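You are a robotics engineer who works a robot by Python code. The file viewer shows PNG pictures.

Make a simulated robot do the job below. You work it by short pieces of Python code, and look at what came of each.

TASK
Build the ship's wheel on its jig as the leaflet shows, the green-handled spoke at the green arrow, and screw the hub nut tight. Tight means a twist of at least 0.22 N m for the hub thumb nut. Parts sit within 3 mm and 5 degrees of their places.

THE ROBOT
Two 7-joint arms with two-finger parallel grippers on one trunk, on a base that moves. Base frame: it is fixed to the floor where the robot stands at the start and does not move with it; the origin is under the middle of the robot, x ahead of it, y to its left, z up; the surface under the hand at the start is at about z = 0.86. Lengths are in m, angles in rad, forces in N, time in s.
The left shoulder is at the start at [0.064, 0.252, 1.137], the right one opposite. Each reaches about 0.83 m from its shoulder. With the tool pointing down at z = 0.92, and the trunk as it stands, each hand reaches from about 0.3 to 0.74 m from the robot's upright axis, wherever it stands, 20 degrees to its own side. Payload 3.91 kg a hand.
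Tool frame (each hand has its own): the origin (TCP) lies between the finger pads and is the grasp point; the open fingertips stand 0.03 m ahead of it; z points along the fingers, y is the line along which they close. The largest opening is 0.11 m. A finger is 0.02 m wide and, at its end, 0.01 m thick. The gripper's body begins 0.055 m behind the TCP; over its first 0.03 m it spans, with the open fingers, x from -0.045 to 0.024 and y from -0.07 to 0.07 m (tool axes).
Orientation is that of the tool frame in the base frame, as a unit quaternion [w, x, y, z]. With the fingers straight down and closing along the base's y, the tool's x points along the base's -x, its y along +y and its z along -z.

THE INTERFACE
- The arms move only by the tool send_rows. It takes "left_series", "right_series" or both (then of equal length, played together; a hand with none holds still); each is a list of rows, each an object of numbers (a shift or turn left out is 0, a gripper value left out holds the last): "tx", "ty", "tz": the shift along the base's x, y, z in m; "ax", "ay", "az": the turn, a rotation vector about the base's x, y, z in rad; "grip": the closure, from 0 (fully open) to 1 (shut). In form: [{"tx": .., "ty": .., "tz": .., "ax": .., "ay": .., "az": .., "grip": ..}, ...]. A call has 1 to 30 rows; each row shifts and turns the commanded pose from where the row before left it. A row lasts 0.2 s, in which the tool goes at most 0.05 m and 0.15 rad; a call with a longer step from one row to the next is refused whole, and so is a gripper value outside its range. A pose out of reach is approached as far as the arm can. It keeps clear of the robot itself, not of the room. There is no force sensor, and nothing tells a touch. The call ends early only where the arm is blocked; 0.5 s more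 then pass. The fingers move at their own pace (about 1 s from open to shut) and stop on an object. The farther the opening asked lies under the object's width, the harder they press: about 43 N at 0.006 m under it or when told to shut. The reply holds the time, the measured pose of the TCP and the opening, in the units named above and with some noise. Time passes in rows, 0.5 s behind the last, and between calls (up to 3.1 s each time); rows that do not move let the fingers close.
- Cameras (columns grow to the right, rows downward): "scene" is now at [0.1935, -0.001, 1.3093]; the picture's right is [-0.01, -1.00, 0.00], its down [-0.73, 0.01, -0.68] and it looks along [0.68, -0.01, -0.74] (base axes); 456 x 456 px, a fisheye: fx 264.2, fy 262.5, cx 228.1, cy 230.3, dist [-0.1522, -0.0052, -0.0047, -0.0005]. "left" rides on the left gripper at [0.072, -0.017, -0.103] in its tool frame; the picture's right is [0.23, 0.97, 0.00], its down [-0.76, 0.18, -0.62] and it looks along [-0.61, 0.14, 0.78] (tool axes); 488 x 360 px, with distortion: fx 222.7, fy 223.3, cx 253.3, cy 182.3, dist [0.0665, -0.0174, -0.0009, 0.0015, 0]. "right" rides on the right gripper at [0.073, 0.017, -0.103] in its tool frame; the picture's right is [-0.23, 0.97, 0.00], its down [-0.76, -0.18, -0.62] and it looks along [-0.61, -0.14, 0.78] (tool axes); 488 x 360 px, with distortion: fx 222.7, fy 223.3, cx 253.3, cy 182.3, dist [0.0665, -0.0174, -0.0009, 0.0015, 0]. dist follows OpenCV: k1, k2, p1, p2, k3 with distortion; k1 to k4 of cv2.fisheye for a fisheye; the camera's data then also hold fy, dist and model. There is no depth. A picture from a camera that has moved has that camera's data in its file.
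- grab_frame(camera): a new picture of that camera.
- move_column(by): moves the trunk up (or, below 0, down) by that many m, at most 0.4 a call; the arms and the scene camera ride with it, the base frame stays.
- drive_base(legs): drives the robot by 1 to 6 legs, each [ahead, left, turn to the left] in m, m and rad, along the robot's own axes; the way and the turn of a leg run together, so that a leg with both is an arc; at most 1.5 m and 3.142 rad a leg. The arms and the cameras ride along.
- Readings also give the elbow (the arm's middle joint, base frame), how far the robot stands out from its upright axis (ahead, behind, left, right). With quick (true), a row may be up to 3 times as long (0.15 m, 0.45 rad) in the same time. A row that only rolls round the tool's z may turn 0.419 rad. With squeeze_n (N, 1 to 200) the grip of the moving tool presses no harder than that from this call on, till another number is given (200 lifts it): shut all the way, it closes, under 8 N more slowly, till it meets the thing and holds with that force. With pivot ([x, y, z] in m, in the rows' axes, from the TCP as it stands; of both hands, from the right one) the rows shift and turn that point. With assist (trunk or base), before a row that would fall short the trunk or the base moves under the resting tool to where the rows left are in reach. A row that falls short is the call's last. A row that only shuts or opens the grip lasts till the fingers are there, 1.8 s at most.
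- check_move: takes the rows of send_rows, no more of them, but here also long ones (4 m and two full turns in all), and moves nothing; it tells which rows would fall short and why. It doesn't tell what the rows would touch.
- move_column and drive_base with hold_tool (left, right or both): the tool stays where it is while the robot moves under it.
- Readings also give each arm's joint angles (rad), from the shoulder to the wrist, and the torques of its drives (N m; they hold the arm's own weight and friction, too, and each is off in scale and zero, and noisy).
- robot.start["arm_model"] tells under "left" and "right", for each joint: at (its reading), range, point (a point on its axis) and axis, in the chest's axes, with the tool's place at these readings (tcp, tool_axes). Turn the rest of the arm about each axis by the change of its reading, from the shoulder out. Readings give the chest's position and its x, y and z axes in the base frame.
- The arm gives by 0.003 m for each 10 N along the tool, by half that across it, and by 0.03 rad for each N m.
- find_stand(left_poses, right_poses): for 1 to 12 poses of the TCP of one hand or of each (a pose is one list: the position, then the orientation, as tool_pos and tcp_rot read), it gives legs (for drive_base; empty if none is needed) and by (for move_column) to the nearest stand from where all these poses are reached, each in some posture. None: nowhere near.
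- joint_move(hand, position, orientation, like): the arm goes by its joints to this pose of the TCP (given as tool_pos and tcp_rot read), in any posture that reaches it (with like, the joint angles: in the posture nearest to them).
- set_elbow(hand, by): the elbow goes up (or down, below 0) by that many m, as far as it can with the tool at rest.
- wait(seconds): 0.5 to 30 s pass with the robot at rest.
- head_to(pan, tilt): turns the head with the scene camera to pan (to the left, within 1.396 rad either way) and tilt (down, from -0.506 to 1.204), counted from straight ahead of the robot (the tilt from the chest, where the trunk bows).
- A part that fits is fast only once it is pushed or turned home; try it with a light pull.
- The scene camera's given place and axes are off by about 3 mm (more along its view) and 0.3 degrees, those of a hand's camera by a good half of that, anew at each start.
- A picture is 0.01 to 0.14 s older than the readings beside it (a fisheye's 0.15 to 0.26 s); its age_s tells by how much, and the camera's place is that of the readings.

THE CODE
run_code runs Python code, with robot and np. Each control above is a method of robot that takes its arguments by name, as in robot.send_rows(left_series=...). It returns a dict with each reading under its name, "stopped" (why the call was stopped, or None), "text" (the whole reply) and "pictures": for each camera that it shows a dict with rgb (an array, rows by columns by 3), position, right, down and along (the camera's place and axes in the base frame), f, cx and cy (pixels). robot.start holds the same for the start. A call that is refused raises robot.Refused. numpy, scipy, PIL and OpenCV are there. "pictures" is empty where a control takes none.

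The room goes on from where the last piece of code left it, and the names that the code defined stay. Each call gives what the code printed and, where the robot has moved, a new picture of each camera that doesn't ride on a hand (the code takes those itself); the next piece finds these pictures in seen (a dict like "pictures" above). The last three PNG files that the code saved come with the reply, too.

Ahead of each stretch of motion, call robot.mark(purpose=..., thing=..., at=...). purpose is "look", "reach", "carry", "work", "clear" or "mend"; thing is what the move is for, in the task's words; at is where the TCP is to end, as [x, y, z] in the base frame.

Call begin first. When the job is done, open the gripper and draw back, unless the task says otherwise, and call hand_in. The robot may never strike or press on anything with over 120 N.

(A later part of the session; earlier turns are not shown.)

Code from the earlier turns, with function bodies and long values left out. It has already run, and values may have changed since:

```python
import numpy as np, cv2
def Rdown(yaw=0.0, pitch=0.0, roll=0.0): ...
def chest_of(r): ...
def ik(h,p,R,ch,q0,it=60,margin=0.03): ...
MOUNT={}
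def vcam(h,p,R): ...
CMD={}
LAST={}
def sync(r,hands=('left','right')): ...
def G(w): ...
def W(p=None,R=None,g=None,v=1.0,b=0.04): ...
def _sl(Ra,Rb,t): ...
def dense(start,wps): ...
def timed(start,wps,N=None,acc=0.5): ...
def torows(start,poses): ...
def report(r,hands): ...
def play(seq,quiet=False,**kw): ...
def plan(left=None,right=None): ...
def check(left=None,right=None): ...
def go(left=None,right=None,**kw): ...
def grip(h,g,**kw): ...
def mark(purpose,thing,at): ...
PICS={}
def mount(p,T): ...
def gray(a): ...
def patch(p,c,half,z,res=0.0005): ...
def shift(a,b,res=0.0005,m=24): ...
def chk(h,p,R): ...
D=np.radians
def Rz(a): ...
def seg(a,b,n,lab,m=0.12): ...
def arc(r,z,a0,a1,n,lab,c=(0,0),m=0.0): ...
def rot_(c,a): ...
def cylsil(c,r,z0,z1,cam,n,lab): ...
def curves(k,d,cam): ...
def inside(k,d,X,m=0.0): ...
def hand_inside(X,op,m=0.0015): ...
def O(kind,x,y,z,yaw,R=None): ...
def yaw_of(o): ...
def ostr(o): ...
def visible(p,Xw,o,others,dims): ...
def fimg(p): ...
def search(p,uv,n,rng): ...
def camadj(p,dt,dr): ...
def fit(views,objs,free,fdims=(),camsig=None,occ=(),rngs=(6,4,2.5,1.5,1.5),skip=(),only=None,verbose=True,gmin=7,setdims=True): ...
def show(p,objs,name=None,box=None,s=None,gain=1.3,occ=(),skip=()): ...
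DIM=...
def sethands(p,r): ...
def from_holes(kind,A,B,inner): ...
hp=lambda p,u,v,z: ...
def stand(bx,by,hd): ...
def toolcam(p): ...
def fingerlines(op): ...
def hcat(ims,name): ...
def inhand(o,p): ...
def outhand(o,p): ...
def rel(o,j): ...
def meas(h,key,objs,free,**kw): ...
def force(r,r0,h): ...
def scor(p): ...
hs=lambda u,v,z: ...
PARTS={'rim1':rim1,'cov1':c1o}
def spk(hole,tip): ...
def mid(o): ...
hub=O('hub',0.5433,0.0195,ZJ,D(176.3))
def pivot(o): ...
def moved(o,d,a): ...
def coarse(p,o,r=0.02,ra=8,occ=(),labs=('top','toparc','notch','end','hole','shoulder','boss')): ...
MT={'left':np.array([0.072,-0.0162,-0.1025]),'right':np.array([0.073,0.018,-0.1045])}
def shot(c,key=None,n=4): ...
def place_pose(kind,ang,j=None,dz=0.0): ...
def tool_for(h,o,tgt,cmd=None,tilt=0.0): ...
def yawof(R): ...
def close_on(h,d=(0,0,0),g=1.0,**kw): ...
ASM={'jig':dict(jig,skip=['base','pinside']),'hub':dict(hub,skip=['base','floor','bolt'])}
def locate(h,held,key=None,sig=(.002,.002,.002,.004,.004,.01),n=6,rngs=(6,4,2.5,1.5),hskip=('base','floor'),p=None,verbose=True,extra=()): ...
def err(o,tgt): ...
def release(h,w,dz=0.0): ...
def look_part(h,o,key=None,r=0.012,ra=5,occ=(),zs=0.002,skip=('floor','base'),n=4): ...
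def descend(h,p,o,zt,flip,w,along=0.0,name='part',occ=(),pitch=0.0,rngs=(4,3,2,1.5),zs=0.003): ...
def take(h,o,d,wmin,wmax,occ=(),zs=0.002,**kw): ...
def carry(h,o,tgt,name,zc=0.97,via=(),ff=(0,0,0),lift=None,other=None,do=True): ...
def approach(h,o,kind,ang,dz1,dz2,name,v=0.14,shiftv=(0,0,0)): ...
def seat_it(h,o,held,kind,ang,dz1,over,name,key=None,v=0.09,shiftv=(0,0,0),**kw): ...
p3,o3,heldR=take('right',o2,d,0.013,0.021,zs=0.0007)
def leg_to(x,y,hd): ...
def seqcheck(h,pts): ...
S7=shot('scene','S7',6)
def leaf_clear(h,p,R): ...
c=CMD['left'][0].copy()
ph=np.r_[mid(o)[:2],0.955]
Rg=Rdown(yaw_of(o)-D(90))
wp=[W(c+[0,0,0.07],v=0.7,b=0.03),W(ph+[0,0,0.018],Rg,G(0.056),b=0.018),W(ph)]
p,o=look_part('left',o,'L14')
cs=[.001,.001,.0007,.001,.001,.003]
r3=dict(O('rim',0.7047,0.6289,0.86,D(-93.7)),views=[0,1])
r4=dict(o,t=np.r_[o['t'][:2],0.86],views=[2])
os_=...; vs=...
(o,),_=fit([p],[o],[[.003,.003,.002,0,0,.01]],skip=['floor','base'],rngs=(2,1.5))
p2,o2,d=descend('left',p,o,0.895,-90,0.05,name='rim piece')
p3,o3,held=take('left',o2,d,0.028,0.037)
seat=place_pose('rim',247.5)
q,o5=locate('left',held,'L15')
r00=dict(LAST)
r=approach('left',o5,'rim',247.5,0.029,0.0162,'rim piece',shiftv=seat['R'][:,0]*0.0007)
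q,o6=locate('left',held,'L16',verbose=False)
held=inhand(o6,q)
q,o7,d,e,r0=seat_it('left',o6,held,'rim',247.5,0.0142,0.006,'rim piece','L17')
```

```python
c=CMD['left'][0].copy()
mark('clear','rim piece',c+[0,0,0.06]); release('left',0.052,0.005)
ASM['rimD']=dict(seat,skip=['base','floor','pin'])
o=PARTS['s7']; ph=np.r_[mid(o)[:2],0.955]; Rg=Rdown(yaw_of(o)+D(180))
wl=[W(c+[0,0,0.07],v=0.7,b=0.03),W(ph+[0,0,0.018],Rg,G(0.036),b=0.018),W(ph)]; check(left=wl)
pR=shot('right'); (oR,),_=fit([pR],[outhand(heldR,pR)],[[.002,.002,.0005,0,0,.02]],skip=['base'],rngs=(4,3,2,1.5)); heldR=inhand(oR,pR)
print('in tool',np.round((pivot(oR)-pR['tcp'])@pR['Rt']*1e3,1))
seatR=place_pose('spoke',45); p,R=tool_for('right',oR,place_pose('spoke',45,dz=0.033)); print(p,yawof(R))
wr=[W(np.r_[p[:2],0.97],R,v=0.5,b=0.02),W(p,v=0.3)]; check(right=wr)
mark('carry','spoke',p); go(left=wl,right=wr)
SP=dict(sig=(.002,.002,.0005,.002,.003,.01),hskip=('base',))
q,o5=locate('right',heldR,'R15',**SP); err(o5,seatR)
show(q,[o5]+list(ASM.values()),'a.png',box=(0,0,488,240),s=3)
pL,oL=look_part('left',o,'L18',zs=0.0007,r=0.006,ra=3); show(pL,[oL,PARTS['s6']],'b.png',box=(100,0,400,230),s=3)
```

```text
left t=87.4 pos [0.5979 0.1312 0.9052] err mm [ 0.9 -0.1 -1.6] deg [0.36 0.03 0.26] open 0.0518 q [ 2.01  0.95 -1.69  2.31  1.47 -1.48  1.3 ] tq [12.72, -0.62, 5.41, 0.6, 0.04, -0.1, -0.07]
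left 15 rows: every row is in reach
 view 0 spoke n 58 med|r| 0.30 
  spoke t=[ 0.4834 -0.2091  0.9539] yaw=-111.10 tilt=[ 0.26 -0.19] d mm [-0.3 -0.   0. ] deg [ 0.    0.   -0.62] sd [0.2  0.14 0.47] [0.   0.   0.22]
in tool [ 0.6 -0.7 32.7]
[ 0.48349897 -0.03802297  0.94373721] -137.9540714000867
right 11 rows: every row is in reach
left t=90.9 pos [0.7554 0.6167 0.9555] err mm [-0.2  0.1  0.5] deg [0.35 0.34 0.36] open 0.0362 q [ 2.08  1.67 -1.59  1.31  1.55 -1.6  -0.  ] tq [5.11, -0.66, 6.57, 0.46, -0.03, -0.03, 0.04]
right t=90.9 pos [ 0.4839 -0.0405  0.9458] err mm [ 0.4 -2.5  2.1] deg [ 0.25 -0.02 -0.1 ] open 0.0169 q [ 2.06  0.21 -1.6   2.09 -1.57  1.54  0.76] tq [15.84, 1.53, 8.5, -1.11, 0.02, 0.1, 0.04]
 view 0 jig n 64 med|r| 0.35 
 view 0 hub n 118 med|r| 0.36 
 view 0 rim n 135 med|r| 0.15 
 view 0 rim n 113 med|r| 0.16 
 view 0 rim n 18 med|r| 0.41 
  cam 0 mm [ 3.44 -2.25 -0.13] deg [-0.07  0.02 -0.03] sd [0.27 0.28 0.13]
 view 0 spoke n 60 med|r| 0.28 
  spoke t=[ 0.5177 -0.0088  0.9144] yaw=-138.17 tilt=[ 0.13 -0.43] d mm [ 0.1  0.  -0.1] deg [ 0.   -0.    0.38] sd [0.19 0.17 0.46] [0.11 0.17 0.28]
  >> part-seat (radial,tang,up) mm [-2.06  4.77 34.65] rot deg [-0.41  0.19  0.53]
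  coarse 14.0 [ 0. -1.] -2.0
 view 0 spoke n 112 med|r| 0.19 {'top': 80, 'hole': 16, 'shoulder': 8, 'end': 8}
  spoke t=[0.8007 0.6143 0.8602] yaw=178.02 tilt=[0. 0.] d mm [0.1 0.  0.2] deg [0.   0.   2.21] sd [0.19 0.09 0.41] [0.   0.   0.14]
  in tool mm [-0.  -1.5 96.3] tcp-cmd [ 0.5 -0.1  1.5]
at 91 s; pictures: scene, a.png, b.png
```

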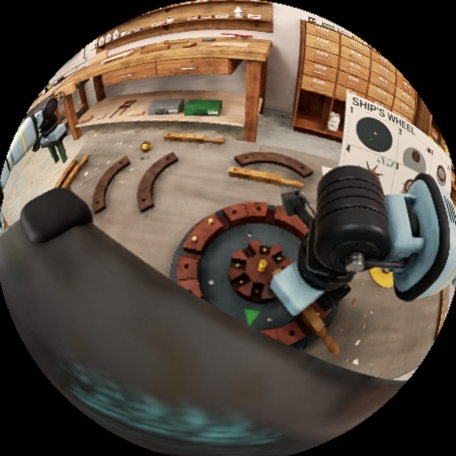

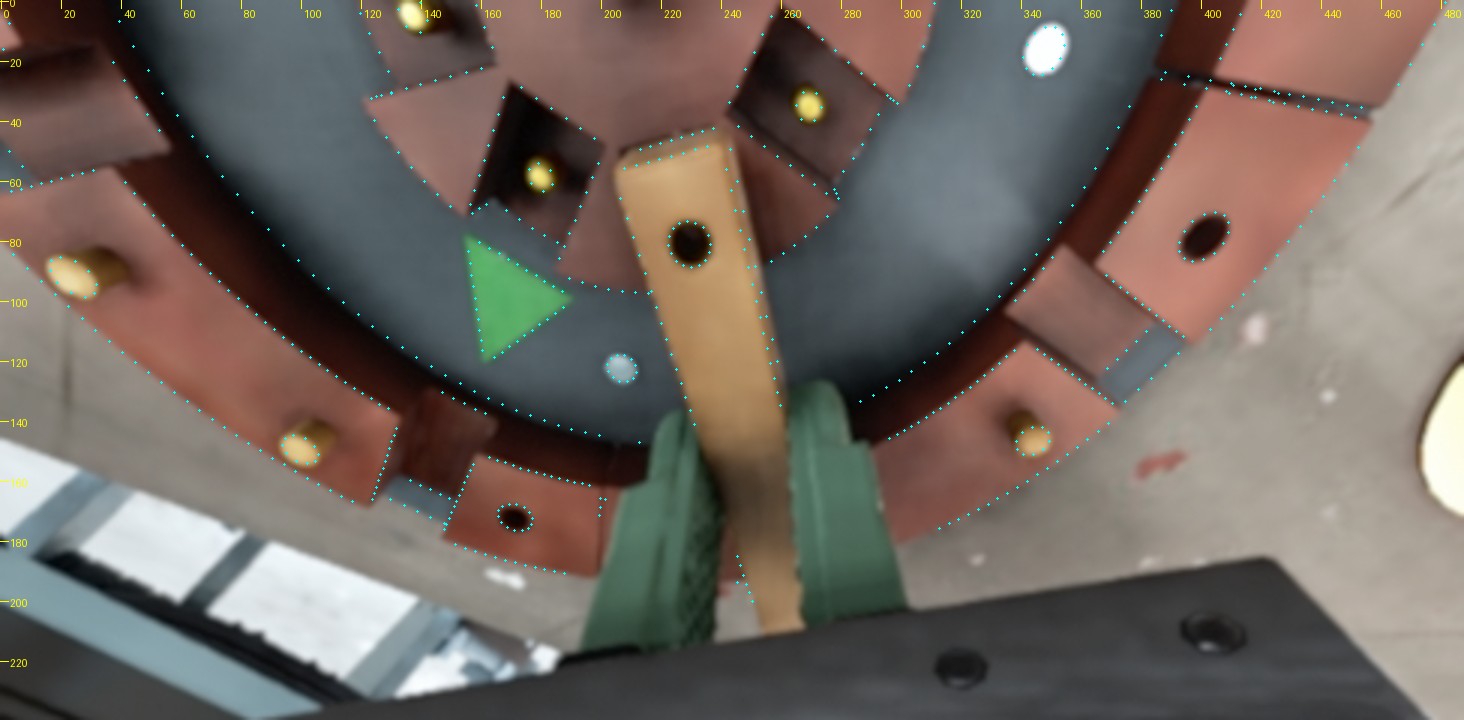

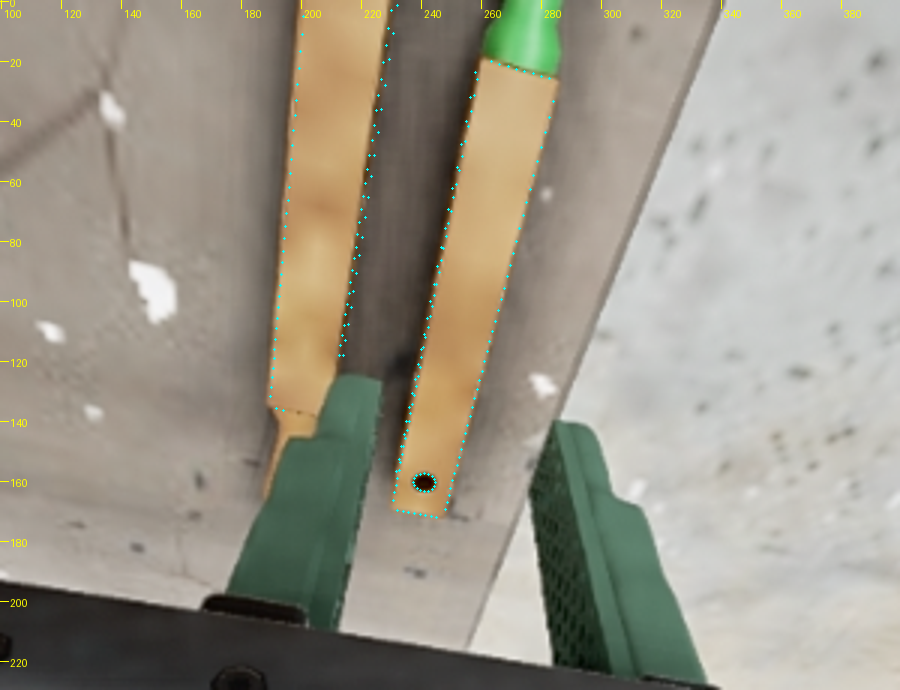

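```python
def yaw_in_tool(held,h):
    R=MOUNT[h][1].T@held['R']; t=MOUNT[h][1].T@held['t']+MT[h]
    return round((np.degrees(np.arctan2(R[1,0],R[0,0]))+90)%180-90,2),np.round(t*1e3,2)
print(yaw_in_tool(heldR,'right'),yaw_in_tool(inhand(o5,q),'right'))
heldR=inhand(o5,q)
approach('right',o5,'spoke',45,0.027,0.0215,'spoke')
q,o6=locate('right',heldR,'R16',**SP); err(o6,seatR); print(yaw_in_tool(inhand(o6,q),'right'))
def ends(o,seat):
    for x in(-0.012,0.0,0.07,0.10):
        print('   x=%.3f'%x,np.round(((o['t']+o['R']@[x,0,0])-(seat['t']+seat['R']@[x,0,0]))@seat['R']*1e3,2),end='')
    print()
ends(o6,seatR)
show(q,[o6]+list(ASM.values()),'a.png',box=(140,0,340,225),s=5)
```

```text
(np.float64(0.49), array([45.56, -0.35, 32.66])) (np.float64(0.11), array([45.62, -0.65, 32.75]))
right t=91.8 pos [ 0.4772 -0.0386  0.9304] err mm [-1.6 -2.8 -0.2] deg [ 0.3  -0.13 -0.04] open 0.0169 q [ 2.03  0.2  -1.62  2.1  -1.6   1.52  0.79] tq [15.54, 1.64, 8.45, -0.45, 0.04, 0.03, -0.05]
 view 0 jig n 60 med|r| 0.36 
 view 0 hub n 105 med|r| 0.34 
 view 0 rim n 118 med|r| 0.16 
 view 0 rim n 116 med|r| 0.15 
 view 0 rim n 8 med|r| 0.98 
  cam 0 mm [ 3.86 -1.92  0.39] deg [-0.08  0.06 -0.12] sd [0.25 0.24 0.13]
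 view 0 spoke n 60 med|r| 0.18 
  spoke t=[ 0.512  -0.0069  0.9005] yaw=-138.76 tilt=[ 0.17 -0.36] d mm [ 0. -0.  0.] deg [ 0.   -0.   -0.09] sd [0.17 0.14 0.45] [0.11 0.17 0.21]
  >> part-seat (radial,tang,up) mm [ 0.93 -0.83 20.8 ] rot deg [-0.39  0.11 -0.06]
(np.float64(0.2), array([45.63, -0.55, 32.7 ]))
   x=-0.012 [ 0.93 -0.76 20.91]   x=0.000 [ 0.93 -0.78 20.89]   x=0.070 [ 0.93 -0.85 20.75]   x=0.100 [ 0.93 -0.88 20.69]
at 92 s; pictures: scene, a.png
```

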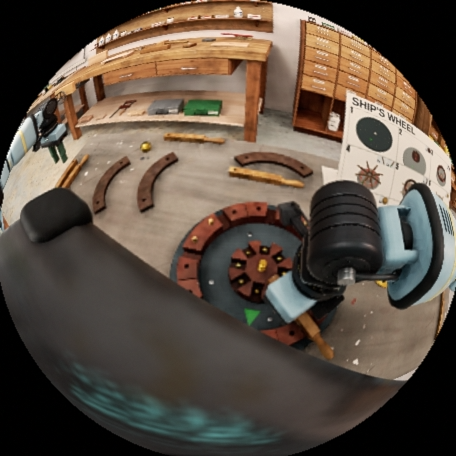

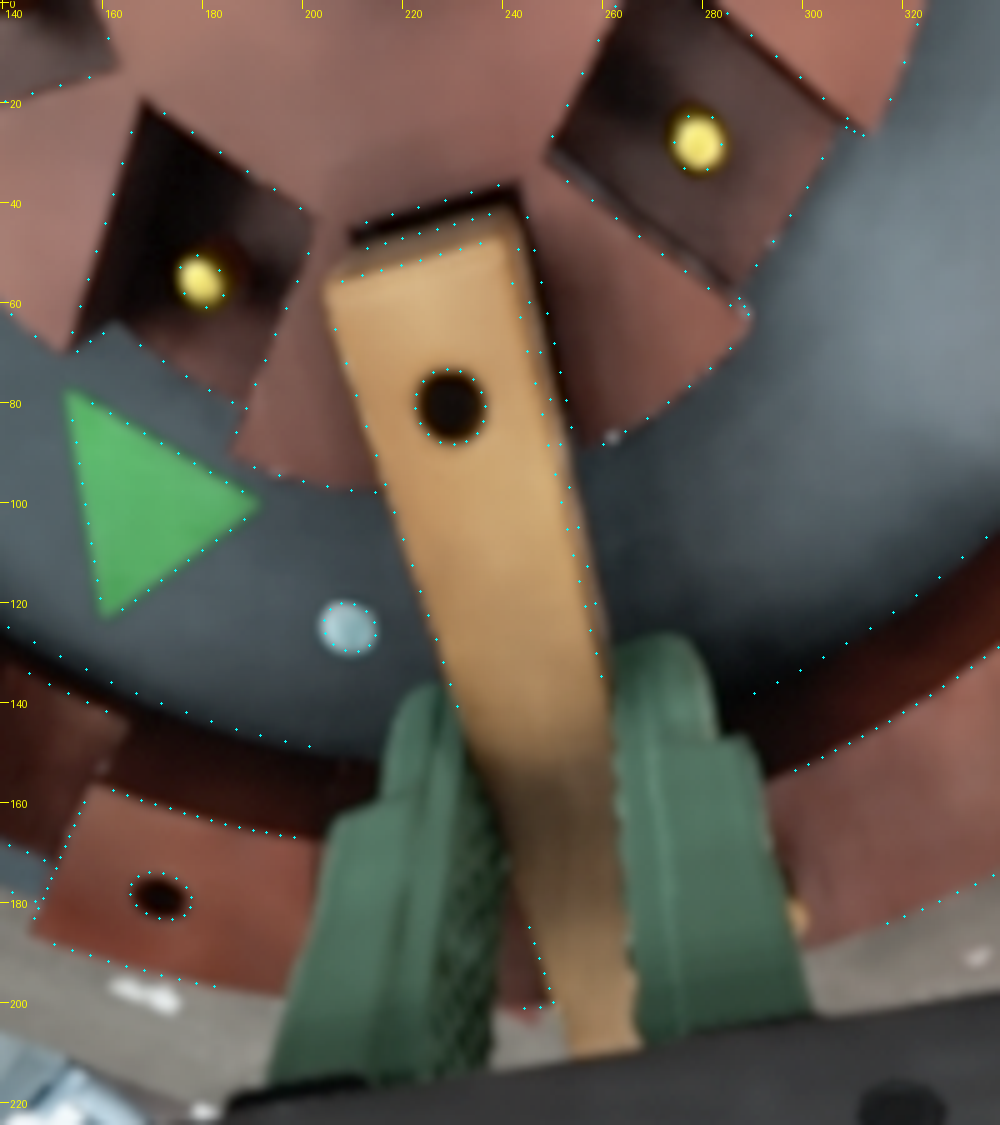

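```python
def ez(h): return LAST[h+'_tool_pos'][2]-CMD[h][0][2]
def insert(h,o,held,kind,ang,dz1,dzm,over,name,key=None,shiftv=(0,0,0),seatf=None,**kw):
    pp=seatf or (lambda dz=0.0: place_pose(kind,ang,dz=dz))
    r0=dict(LAST); e0=ez(h); pa,R=tool_for(h,o,pp(dz=dz1)); pm,_=tool_for(h,o,pp(dz=dzm)); pb,_=tool_for(h,o,pp())
    mark('work',name,pb)
    r=go(**{h:[W(pa+shiftv,R,v=0.08,b=0.0003),W(pm+shiftv,v=0.08)]},quiet=True); F=force(r,r0,h); print('  mid: held up by %.1f mm'%((ez(h)-e0)*1e3),'F',F[:3])
    jam=(ez(h)-e0>0.0028) or F[2]<-7
    if not jam:
        r=go(**{h:[W(pb+shiftv+[0,0,-over],v=0.1)]}); F=force(r,r0,h); print('  end: held up by %.1f mm'%((ez(h)-e0)*1e3),'F',F)
    q,o=locate(h,held,key,verbose=False,**kw); d,e=err(o,pp())
    return q,o,d,e,r0,jam
heldR=inhand(o6,q)
q,o7,d,e,r0,jam=insert('right',o6,heldR,'spoke',45,0.0195,0.0115,0.003,'spoke','R17',**SP); ends(o7,seatR)
show(q,[o7]+list(ASM.values()),'a.png',box=(140,0,340,225),s=5)
```

```text
mid: held up by -0.6 mm F [ 0.19  2.19 -1.43]
right t=93.6 pos [ 0.4783 -0.0383  0.9109] err mm [-1.8 -2.5  4.1] deg [ 0.03  0.25 -0.25] open 0.0169 q [ 2.    0.2  -1.66  2.09 -1.65  1.5   0.78] tq [12.0, -0.41, 5.01, -0.32, 0.01, -0.26, 0.0]
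  end: held up by 4.3 mm F [ -0.73   4.17 -12.44  -0.37  -0.13  -0.04]
  >> part-seat (radial,tang,up) mm [0.39 0.16 0.24] rot deg [-0.42 -0.13 -0.01]
   x=-0.012 [0.39 0.17 0.11]   x=0.000 [0.39 0.17 0.14]   x=0.070 [0.39 0.15 0.3 ]   x=0.100 [0.39 0.15 0.37]
at 94 s; pictures: scene, a.png
```

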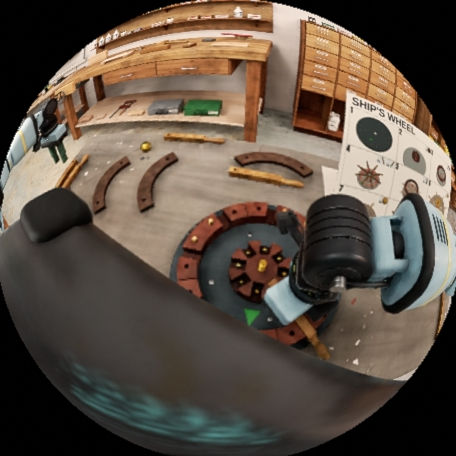

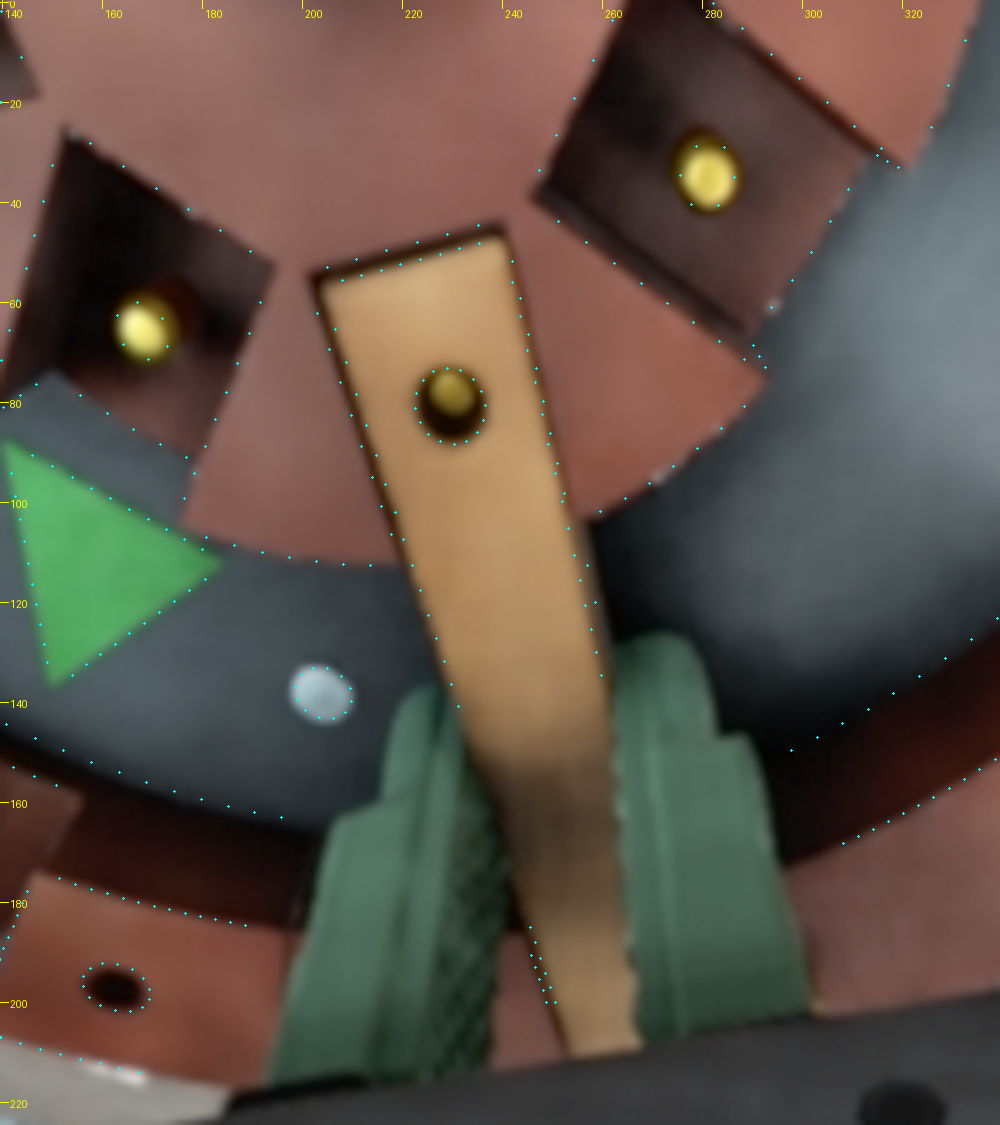

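```python
heldR=inhand(o7,q); c=CMD['right'][0].copy(); q17=q
mark('work','spoke',c+[0,0,0.004])
r=go(right=[W(c+[0,0,-0.006],v=0.1)]); print('F',force(r,r0,'right'))
r=go(right=[W(c+[0,0,0.0043+0.003],v=0.13)]); print('F',force(r,r0,'right'))
p=shot('right','R18',6); A=[ASM[k] for k in ASM if k!='hub']
_,(q,)=fit([p],A,[[0]*6]*len(A),camsig=[[.004,.004,.003,.003,.003,.008]],occ=[outhand(heldR,p),hub],verbose=False)
(o8,h8),_=fit([q],[dict(outhand(heldR,q),skip=['base']),ASM['hub']],[[.002,.002,.001,.01,.01,.01],[.001,.001,.002,.02,.02,.005]],rngs=(3,2,1.5)); err(o8,seatR)
show(q,[o8]+list(ASM.values()),'a.png',box=(140,0,340,225),s=5)
```

```text
right t=94.4 pos [ 0.4782 -0.0383  0.9108] err mm [-1.9 -2.5 10. ] deg [-0.07 -0.15 -0.1 ] open 0.0169 q [ 2.    0.2  -1.66  2.09 -1.65  1.51  0.78] tq [9.09, -0.73, 1.72, -0.37, -0.51, -0.42, -0.05]
F [ -0.19   5.37 -24.37  -0.43  -0.44   0.02]
right t=95.5 pos [ 0.4776 -0.038   0.9151] err mm [-2.5 -2.2  1. ] deg [ 0.04 -0.11 -0.1 ] open 0.0169 q [ 2.    0.2  -1.65  2.09 -1.64  1.51  0.79] tq [15.45, 0.59, 8.29, 0.52, 0.02, 0.23, -0.03]
F [-2.36  0.87  0.17 -0.27 -0.33 -0.  ]
 view 0 spoke n 60 med|r| 0.15 
 view 0 hub n 101 med|r| 0.31 
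  spoke t=[ 0.5132 -0.0073  0.8838] yaw=-138.76 tilt=[ 0.14 -0.33] d mm [0.1 0.  0.2] deg [ 0.09 -0.04 -0.06] sd [0.24 0.18 0.75] [0.55 0.56 0.22]
  hub t=[0.5434 0.0193 0.8719] yaw=176.24 tilt=[-0.1   0.12] d mm [ 0.1 -0.2 -0.1] deg [-0.11 -0.1  -0.06] sd [0.26 0.2  0.43] [0.58 0.59 0.14]
  >> part-seat (radial,tang,up) mm [0.32 0.25 4.07] rot deg [-0.34  0.11 -0.06]
at 95 s; pictures: scene, a.png
```

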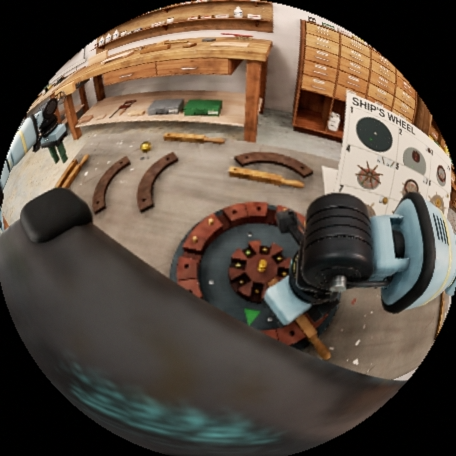

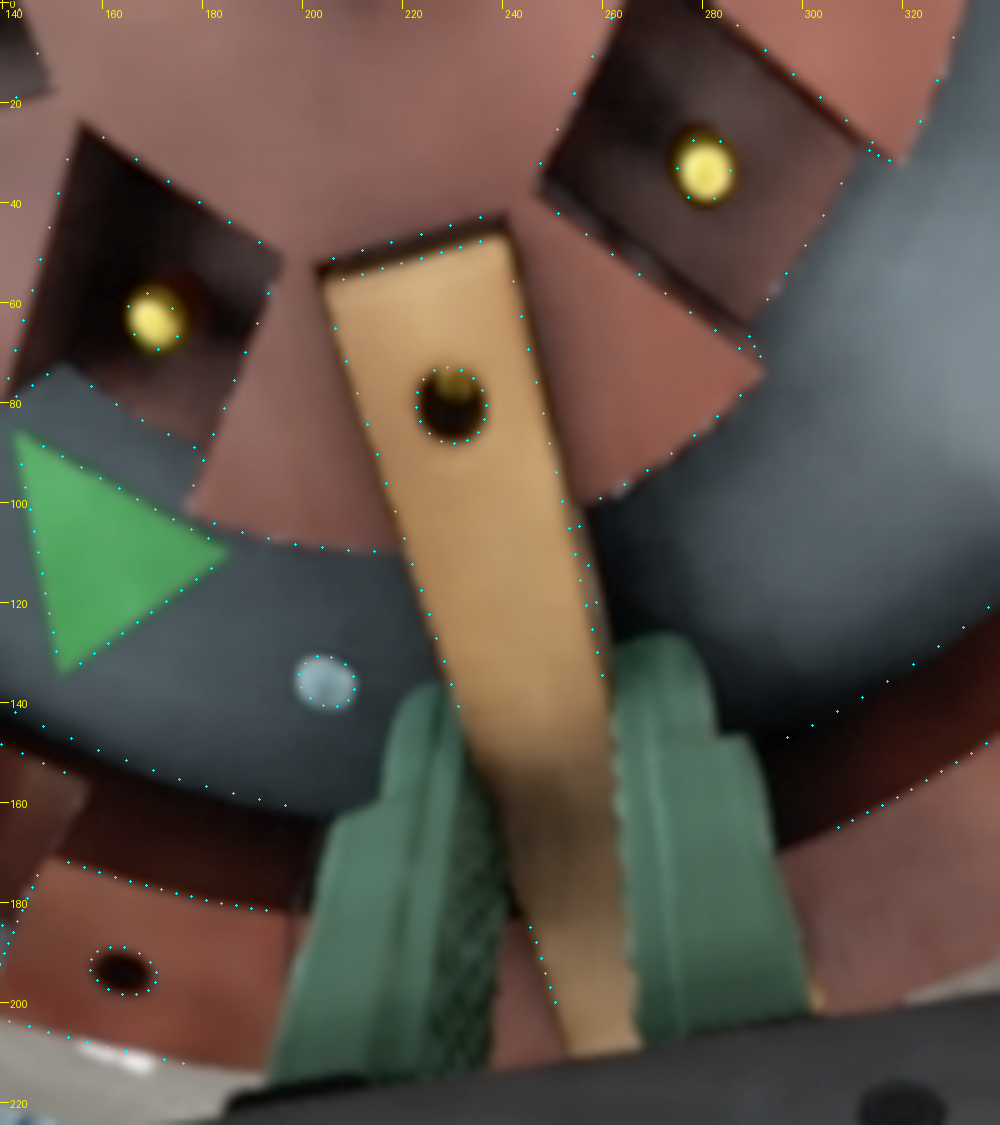

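```python
mark('carry','spoke',c+[0,0,0.003])
go(right=[W(c+[0,0,0.0025],v=0.12)],quiet=True)
mark('clear','spoke',c+[0,0,0.06]); release('right',0.034,0.001)
ASM['k1']=dict(seatR,skip=['base'])
p2,o2,d=descend('left',pL,oL,0.893,180,0.031,name='green-handled spoke',zs=0.0007,occ=[PARTS['s6']])
(oo,),_=fit([pL,p2],[o2],[[.002,.002,.001,0,0,.02]],[('spoke',k) for k in ['w','e','L','hr']],camsig=[[.001,.001,.0007,0,0,.003]]*2,skip=['base'],rngs=(3,2,1.5),setdims=False)
p3,oL,heldL=take('left',o2,d,0.013,0.021,zs=0.0007); print(yaw_in_tool(heldL,'left'))
show(p3,[oL],'a.png',box=(150,0,370,230),s=4)
```

```text
right t=96.5 pos [ 0.4777 -0.0373  0.9122] err mm [-2.4 -1.5  1.9] deg [ 0.04 -0.11 -0.25] open 0.034 q [ 2.    0.2  -1.66  2.09 -1.65  1.51  0.79] tq [15.25, 0.68, 8.15, 0.76, -0.03, 0.11, 0.0]
left t=97.7 pos [0.7557 0.6155 0.8916] err mm [ 0.5 -0.4 -1.4] deg [0.35 0.22 0.14] open 0.0315 q [ 1.97  1.66 -1.7   1.31  1.62 -1.4  -0.  ] tq [5.66, 1.42, 6.2, -1.19, -0.05, -0.15, -0.03]
 view 0 spoke n 74 med|r| 0.19 
  spoke t=[0.8    0.6147 0.8602] yaw=178.32 tilt=[0. 0.] d mm [-0.7  0.1  0. ] deg [0.   0.   0.29] sd [0.12 0.12 0.57] [0.   0.   0.16]
  grasp point in tool mm [-0.4  0.8 32.6]
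 view 0 spoke n 112 med|r| 0.15 
 view 1 spoke n 74 med|r| 0.21 
  spoke t=[0.8005 0.6145 0.8602] yaw=178.16 tilt=[0. 0.] d mm [ 0.5 -0.1 -0.1] deg [ 0.    0.   -0.15] sd [0.97 0.69 0.93] [0.   0.   0.16]
  cam 0 mm [-0.07 -0.   -0.2 ] deg [0.   0.   0.07] sd [0.68 0.68 0.66]
  cam 1 mm [-0.05  0.02  0.24] deg [ 0.    0.   -0.07] sd [0.69 0.68 0.64]
  dims {'spoke.w': (np.float64(0.01765), np.float64(0.00017)), 'spoke.e': (np.float64(0.01219), np.float64(0.00051)), 'spoke.L': (np.float64(0.10843), np.float64(0.00076)), 'spoke.hr': (np.float64(0.00352), np.float64(0.00023))}
left t=98.7 pos [0.7561 0.6175 0.8927] err mm [ 0.9  0.8 -0.3] deg [0.35 0.22 0.14] open 0.017 q [ 1.97  1.66 -1.69  1.31  1.62 -1.4  -0.  ] tq [5.51, 1.39, 6.01, -1.17, 0.11, -0.15, -0.07]
 view 0 spoke n 48 med|r| 0.19 
  spoke t=[0.8005 0.6141 0.8602] yaw=177.88 tilt=[0. 0.] d mm [ 0.5 -0.2 -0. ] deg [ 0.    0.   -0.44] sd [0.13 0.17 0.61] [0.   0.   0.22]
  held in tool mm [-0.4 -0.1 33.1]
(np.float64(0.16), array([-45.41,  -0.21,  32.91]))
at 99 s; pictures: scene, g.png, a.png
```

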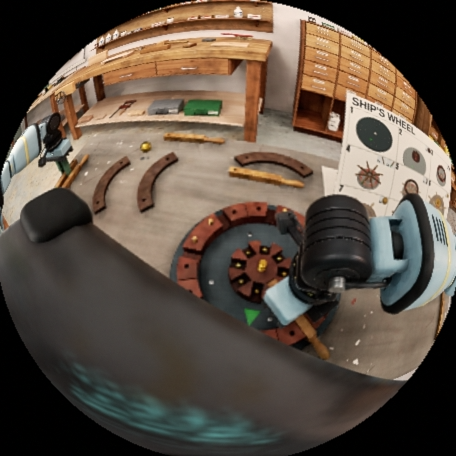

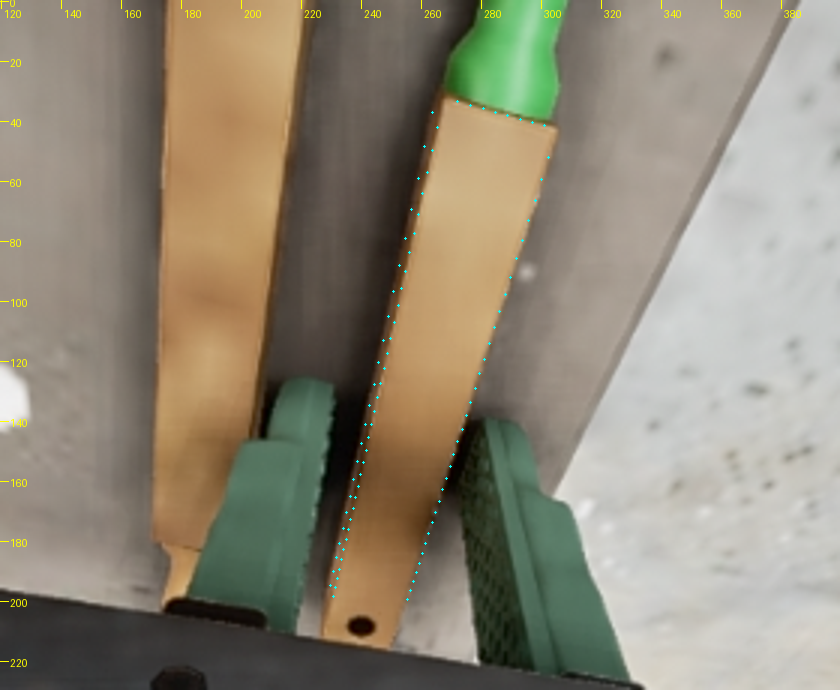

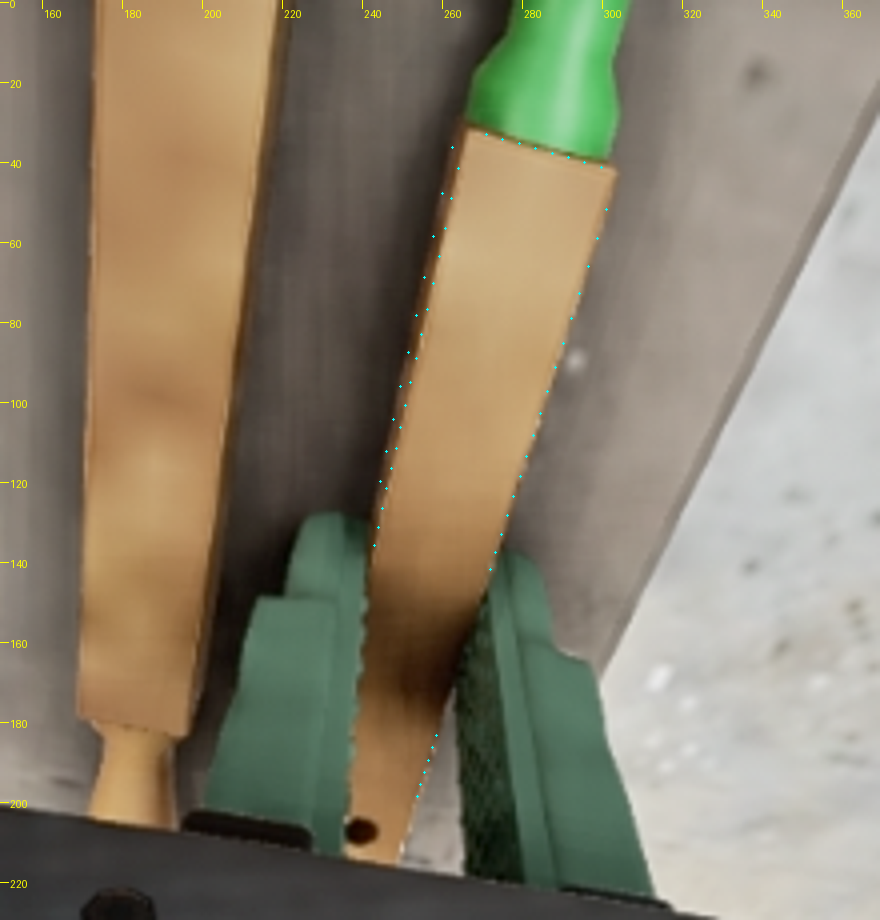

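```python
def hand_inside(X,op,m=0.0012):
    x,y,z=X[...,0],np.abs(X[...,1]),X[...,2]
    th=np.where(z>0.008,0.011,0.014+0.008*np.clip((0.008-z)/0.06,0,1))
    f=(np.abs(x)<0.0105+m)&(y>op/2-m)&(y<op/2+th+m)&(z<0.030+m)&(z>-0.06)
    return f|((z<-0.055)&(z>-0.09)&(x<0.0235)&(x>-0.05)&(y<0.095))
def swap(left=None,right=None,late=None,dmin=0.24,do=True):
    seq=plan(left,right)
    def track(h,n): s=seq.get(h,[CMD[h]]); return np.array([s[min(i,len(s)-1)][0] for i in range(n)])
    for k in range(15):
        n=max(len(s) for s in seq.values()); dd=np.linalg.norm(track('left',n)-track('right',n),axis=1).min()
        if dd>dmin or not late: break
        seq[late].insert(0,list(CMD[late]))
    lc={h:min(leaf_clear(h,s[0],s[1]) for s in seq[h]) for h in seq}
    print('  rows',{h:len(s) for h,s in seq.items()},'hands apart %.2f'%dd,'leaflet',lc)
    assert dd>0.2 and min(lc.values())>0.012
    for h in seq:
        s=seq[h]; st_=-(-len(s)//30); s=s[::-1][::st_][::-1]; t=robot.check_move(**{h+'_series':torows(CMD[h],s)})['text']
        assert 'every row' in t,t
    if do: return play(seq)
def to_hover(h,o,flip,w,z=0.955,zc=0.975,via=(),along=0.0,pitch=0.0):
    c=CMD[h][0].copy(); ph=np.r_[(pivot(o)+o['R']@[along,0,0])[:2],z]
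    return [W(np.r_[c[:2],zc+0.005],v=0.7,b=0.03)]+list(via)+[W(np.r_[ph[:2],zc],Rdown(yaw_of(o)+D(flip),pitch),G(w),b=0.018),W(ph)]
FF={'left':np.zeros(3),'right':np.array([-0.003,0.003,0])}
def to_seat(h,o,tgt,zc=0.975,via=()):
    p,R=tool_for(h,o,tgt); p=p+FF[h]; c=CMD[h][0].copy(); print('  to',np.round(p,4),'yaw',round(yawof(R),1))
    return [W(np.r_[c[:2],zc],v=0.7,b=0.035)]+list(via)+[W(np.r_[p[:2],zc],R,b=0.022),W(p,v=0.4)]
(oL,),_=fit([p3],[oL],[[.002,.002,.0005,0,0,.02]],skip=['base'],rngs=(2,1.5),verbose=2); heldL=inhand(oL,p3); print(yaw_in_tool(heldL,'left'))
PARTS['s2']=O('spoke',0.378,-0.5345,0.86,D(-4))
seatL=place_pose('spoke',0)
wl=to_seat('left',oL,place_pose('spoke',0,dz=0.031)); wr=to_hover('right',PARTS['s2'],180,0.036)
mark('carry','green-handled spoke',wl[-1]['p']); swap(wl,wr,'left')
q,o5=locate('left',heldL,'L19',**SP); err(o5,seatL); print(yaw_in_tool(inhand(o5,q),'left'))
show(q,[o5]+list(ASM.values()),'a.png',box=(0,0,488,240),s=3)
pR,oR=look_part('right',PARTS['s2'],'R19',zs=0.0007,r=0.008,ra=3); show(pR,[oR],'b.png',box=(100,0,400,230),s=2)
```

```text
view 0 spoke n 60 med|r| 0.22 {'top': 45, 'hole': 7, 'shoulder': 8}
  spoke t=[0.8005 0.6142 0.86  ] yaw=177.94 tilt=[0. 0.] d mm [ 0.   0.1 -0.2] deg [0.   0.   0.06] sd [0.12 0.12 0.38] [0.   0.   0.16]
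(np.float64(0.1), array([-45.41,  -0.1 ,  33.09]))
  to [0.4582 0.0259 0.9436] yaw -3.6
  rows {'left': 19, 'right': 15} hands apart 0.56 leaflet {'left': 0.235, 'right': 0.183}
Traceback (most recent call last):
  File "code60", line 32, in <module>
    mark('carry','green-handled spoke',wl[-1]['p']); swap(wl,wr,'left')
                                                     ~~~~^^^^^^^^^^^^^^
  File "code60", line 19, in swap
    assert 'every row' in t,t
           ^^^^^^^^^^^^^^^^
AssertionError: left hand would fall short: row 12, 13, 14, 15, 16, 17, 18 (row 12: joint 4 at its end (1 is at the shoulder); short by 0.03 m and 0.0 rad; no clear posture reaches the last pose from here; it does with the base -0.071 m ahead and -0.071 to the left; it does with the tool turned by [-0.349, 0.384, 0.0] rad about the base axes; with assist the robot looks for a place from which the rows are in reach)
at 99 s; pictures: scene
```

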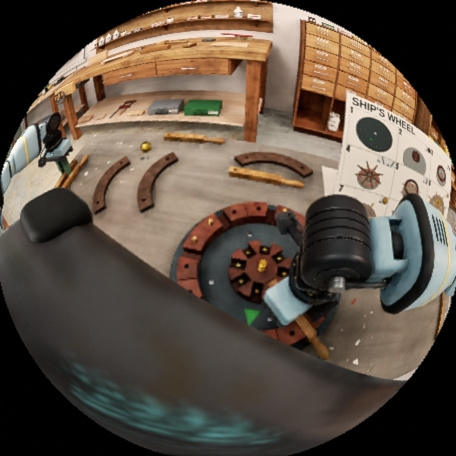

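```python
wl=to_seat('left',oL,place_pose('spoke',0,dz=0.031),via=[W([0.60,0.11,0.975],b=0.09)])
s=plan(wl)['left']; Ls=np.array([0.328,0.284,1.138]); print([round(float(np.linalg.norm(x[0]+[0,0,0.19]-Ls)),3) for x in s])
check(left=wl); print(S7['position'])
```

```text
to [0.4582 0.0259 0.9436] yaw -3.6
[0.543, 0.541, 0.526, 0.49, 0.455, 0.422, 0.393, 0.366, 0.344, 0.327, 0.317, 0.312, 0.312, 0.309, 0.302, 0.293, 0.29, 0.289, 0.289]
left 19 rows: left hand would fall short: row 17, 18 (row 17: the arm would meet the other arm; short by 0.045 m and 0.0 rad; no clear posture reaches the last pose from here; it does with the base -0.071 m ahead and -0.071 to the left; it does with the tool turned by [-0.349, 0.384, 0.0] rad about the base axes; with assist the robot looks for a place from which the rows are in reach)
[0.35148357 0.04235102 1.28701648]
at 99 s; pictures: scene
```

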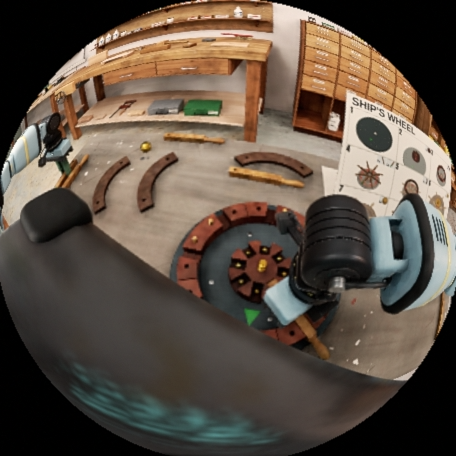

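```python
def swap(left=None,right=None,late=None,dmin=0.24,do=True):
    seq=plan(left,right)
    def track(h,n): s=seq.get(h,[CMD[h]]); return np.array([s[min(i,len(s)-1)][0] for i in range(n)])
    for k in range(15):
        n=max(len(s) for s in seq.values()); dd=np.linalg.norm(track('left',n)-track('right',n),axis=1).min()
        if dd>dmin or not late: break
        seq[late].insert(0,list(CMD[late]))
    n=max(len(s) for s in seq.values())
    for h in seq: seq[h]+= [seq[h][-1]]*(n-len(seq[h]))
    lc={h:min(leaf_clear(h,s[0],s[1]) for s in seq[h]) for h in seq}
    print('  rows',n,'hands apart %.2f'%dd,'leaflet',lc)
    assert dd>0.2 and min(lc.values())>0.012
    st_=-(-n//30); t=robot.check_move(**{h+'_series':torows(CMD[h],seq[h][::-1][::st_][::-1]) for h in seq})['text']
    assert 'every row' in t and 'short' not in t,t
    if do: return play(seq)
mark('carry','green-handled spoke',wl[-1]['p']); swap(wl,wr,'left')
q,o5=locate('left',heldL,'L19',**SP); err(o5,seatL); print(yaw_in_tool(inhand(o5,q),'left'))
show(q,[o5]+list(ASM.values()),'a.png',box=(0,0,488,240),s=3)
pR,oR=look_part('right',PARTS['s2'],'R19',zs=0.0007,r=0.008,ra=3); show(pR,[oR],'b.png',box=(100,0,400,230),s=2)
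```

```text
rows 19 hands apart 0.56 leaflet {'left': 0.206, 'right': 0.183}
left t=103.0 pos [0.4593 0.026  0.9433] err mm [ 1.1  0.1 -0.3] deg [ 0.    0.   -0.06] open 0.017 q [ 2.11  0.4  -1.65  2.4   1.58 -1.49  2.32] tq [13.48, -0.37, 5.55, -0.47, 0.05, -0.07, 0.0]
right t=103.0 pos [ 0.4216 -0.5401  0.9576] err mm [-1.3 -2.5  2.6] deg [0.  0.  0.1] open 0.0352 q [ 2.06  1.34 -1.57  1.75 -1.56  1.59  0.09] tq [11.22, 0.46, 9.42, -0.4, -0.01, 0.09, -0.05]
 view 0 jig n 95 med|r| 0.39 
 view 0 hub n 14 med|r| 0.16 
 view 0 rim n 193 med|r| 0.27 
 view 0 rim n 148 med|r| 0.28 
 view 0 rim n 64 med|r| 0.38 
 view 0 spoke n 71 med|r| 0.30 
  cam 0 mm [-0.22 -0.08 -0.38] deg [ 0.01  0.01 -0.04] sd [0.27 0.23 0.18]
 view 0 spoke n 59 med|r| 0.23 
  spoke t=[0.5038 0.024  0.9105] yaw=176.35 tilt=[-0.11  0.22] d mm [ 0.2  0.3 -0.1] deg [-0.    0.01  0.18] sd [0.13 0.12 0.37] [0.11 0.17 0.16]
  >> part-seat (radial,tang,up) mm [-0.32 -1.9  30.82] rot deg [0.21 0.13 0.05]
(np.float64(-0.08), array([-45.59,   0.37,  33.21]))
  coarse 14.0 [-3.  3.] -1.0
 view 0 spoke n 112 med|r| 0.34 {'top': 80, 'hole': 16, 'shoulder': 8, 'end': 8}
  spoke t=[ 0.3757 -0.5312  0.8599] yaw=-3.69 tilt=[0. 0.] d mm [ 0.7  0.6 -0.1] deg [0.   0.   1.31] sd [0.22 0.14 0.52] [0.   0.   0.17]
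  in tool mm [ 0.5 -3.7 98.3] tcp-cmd [-3.4 -0.1  3.2]
at 103 s; pictures: scene, a.png, b.png
```

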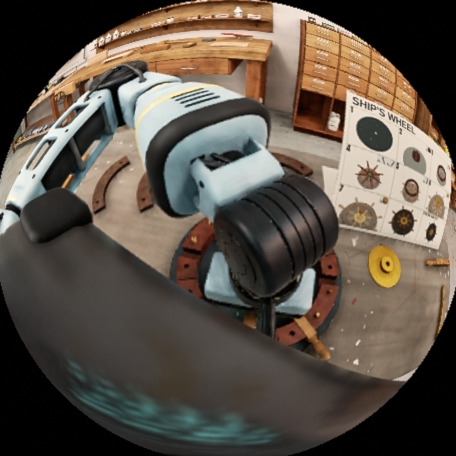

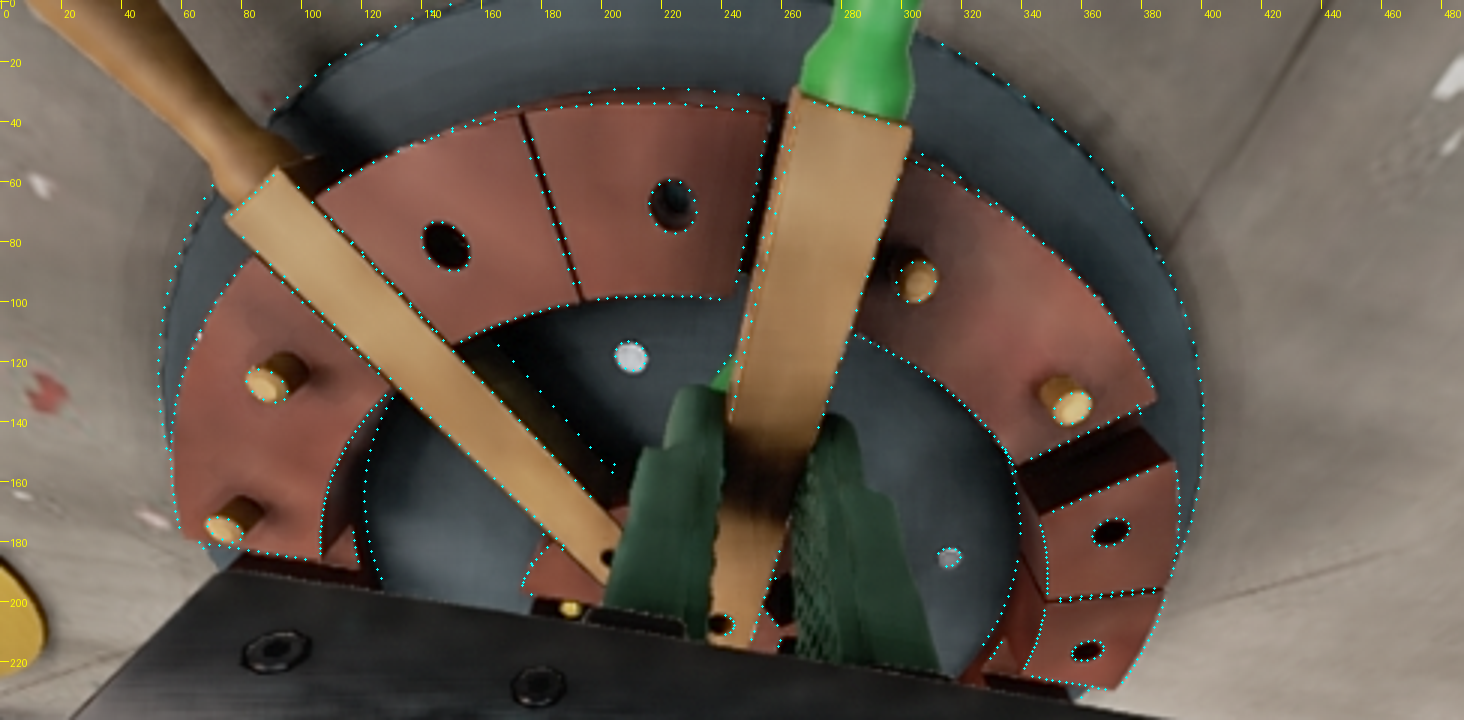

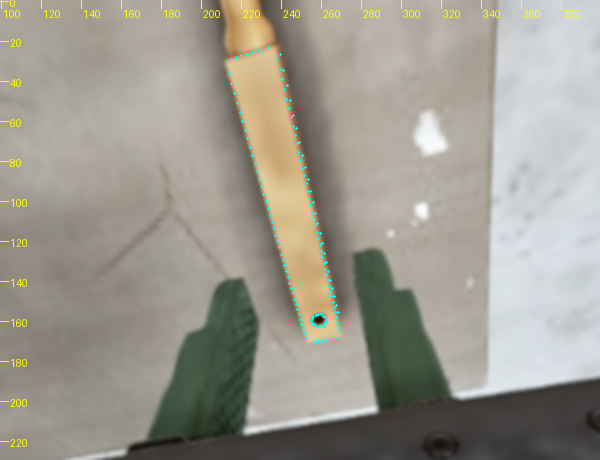

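```python
def lay_spoke(h,q,o5,ang,name='spoke',tag=''):
    seat=place_pose('spoke',ang); held=inhand(o5,q)
    approach(h,o5,'spoke',ang,0.026,0.0215,name)
    q,o6=locate(h,held,'h'+tag,verbose=False,**SP); d,e=err(o6,seat); ends(o6,seat); held=inhand(o6,q); print(yaw_in_tool(held,h))
    assert np.abs(d[:2]).max()<2.5 and 18<d[2]<25
    q,o7,d,e,r0,jam=insert(h,o6,held,'spoke',ang,min(0.0195,d[2]/1e3-0.001),0.0115,0.004,name,'s'+tag,**SP); ends(o7,seat)
    show(q,[o7]+list(ASM.values()),'a.png',box=(100,0,400,225),s=3)
    return q,o7,(not jam) and d[2]<1.6
q,o7,ok=lay_spoke('left',q,o5,0,'green-handled spoke','0'); print(ok)
```

```text
left t=103.7 pos [0.4581 0.0248 0.9335] err mm [ 0.3  0.7 -0.8] deg [ 0.11 -0.   -0.01] open 0.017 q [ 2.09  0.39 -1.67  2.39  1.55 -1.48  2.33] tq [13.68, 0.36, 4.94, -0.26, -0.08, -0.04, -0.09]
  >> part-seat (radial,tang,up) mm [ 0.65 -0.11 21.14] rot deg [0.12 0.15 0.08]
   x=-0.012 [ 0.65 -0.2  21.28]   x=0.000 [ 0.65 -0.18 21.25]   x=0.070 [ 0.65 -0.08 21.07]   x=0.100 [ 0.65 -0.03 20.99]
(np.float64(-0.18), array([-45.58,   0.42,  33.22]))
  mid: held up by -1.1 mm F [-1.65 -2.8   0.55]
left t=105.6 pos [0.4589 0.0242 0.913 ] err mm [0.5 0.3 3.9] deg [0.23 0.11 0.08] open 0.017 q [ 2.05  0.39 -1.71  2.38  1.48 -1.47  2.32] tq [10.41, -0.6, 2.61, -0.84, -0.59, 0.59, -0.04]
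  end: held up by 4.6 mm F [ -1.78  -3.82 -13.16  -0.07  -0.13   0.04]
  >> part-seat (radial,tang,up) mm [-0.55  0.27  0.04] rot deg [ 0.13 -0.12 -0.1 ]
   x=-0.012 [-0.55  0.37 -0.08]   x=0.000 [-0.55  0.35 -0.06]   x=0.070 [-0.55  0.22  0.1 ]   x=0.100 [-0.55  0.17  0.16]
True
at 106 s; pictures: scene, a.png
```

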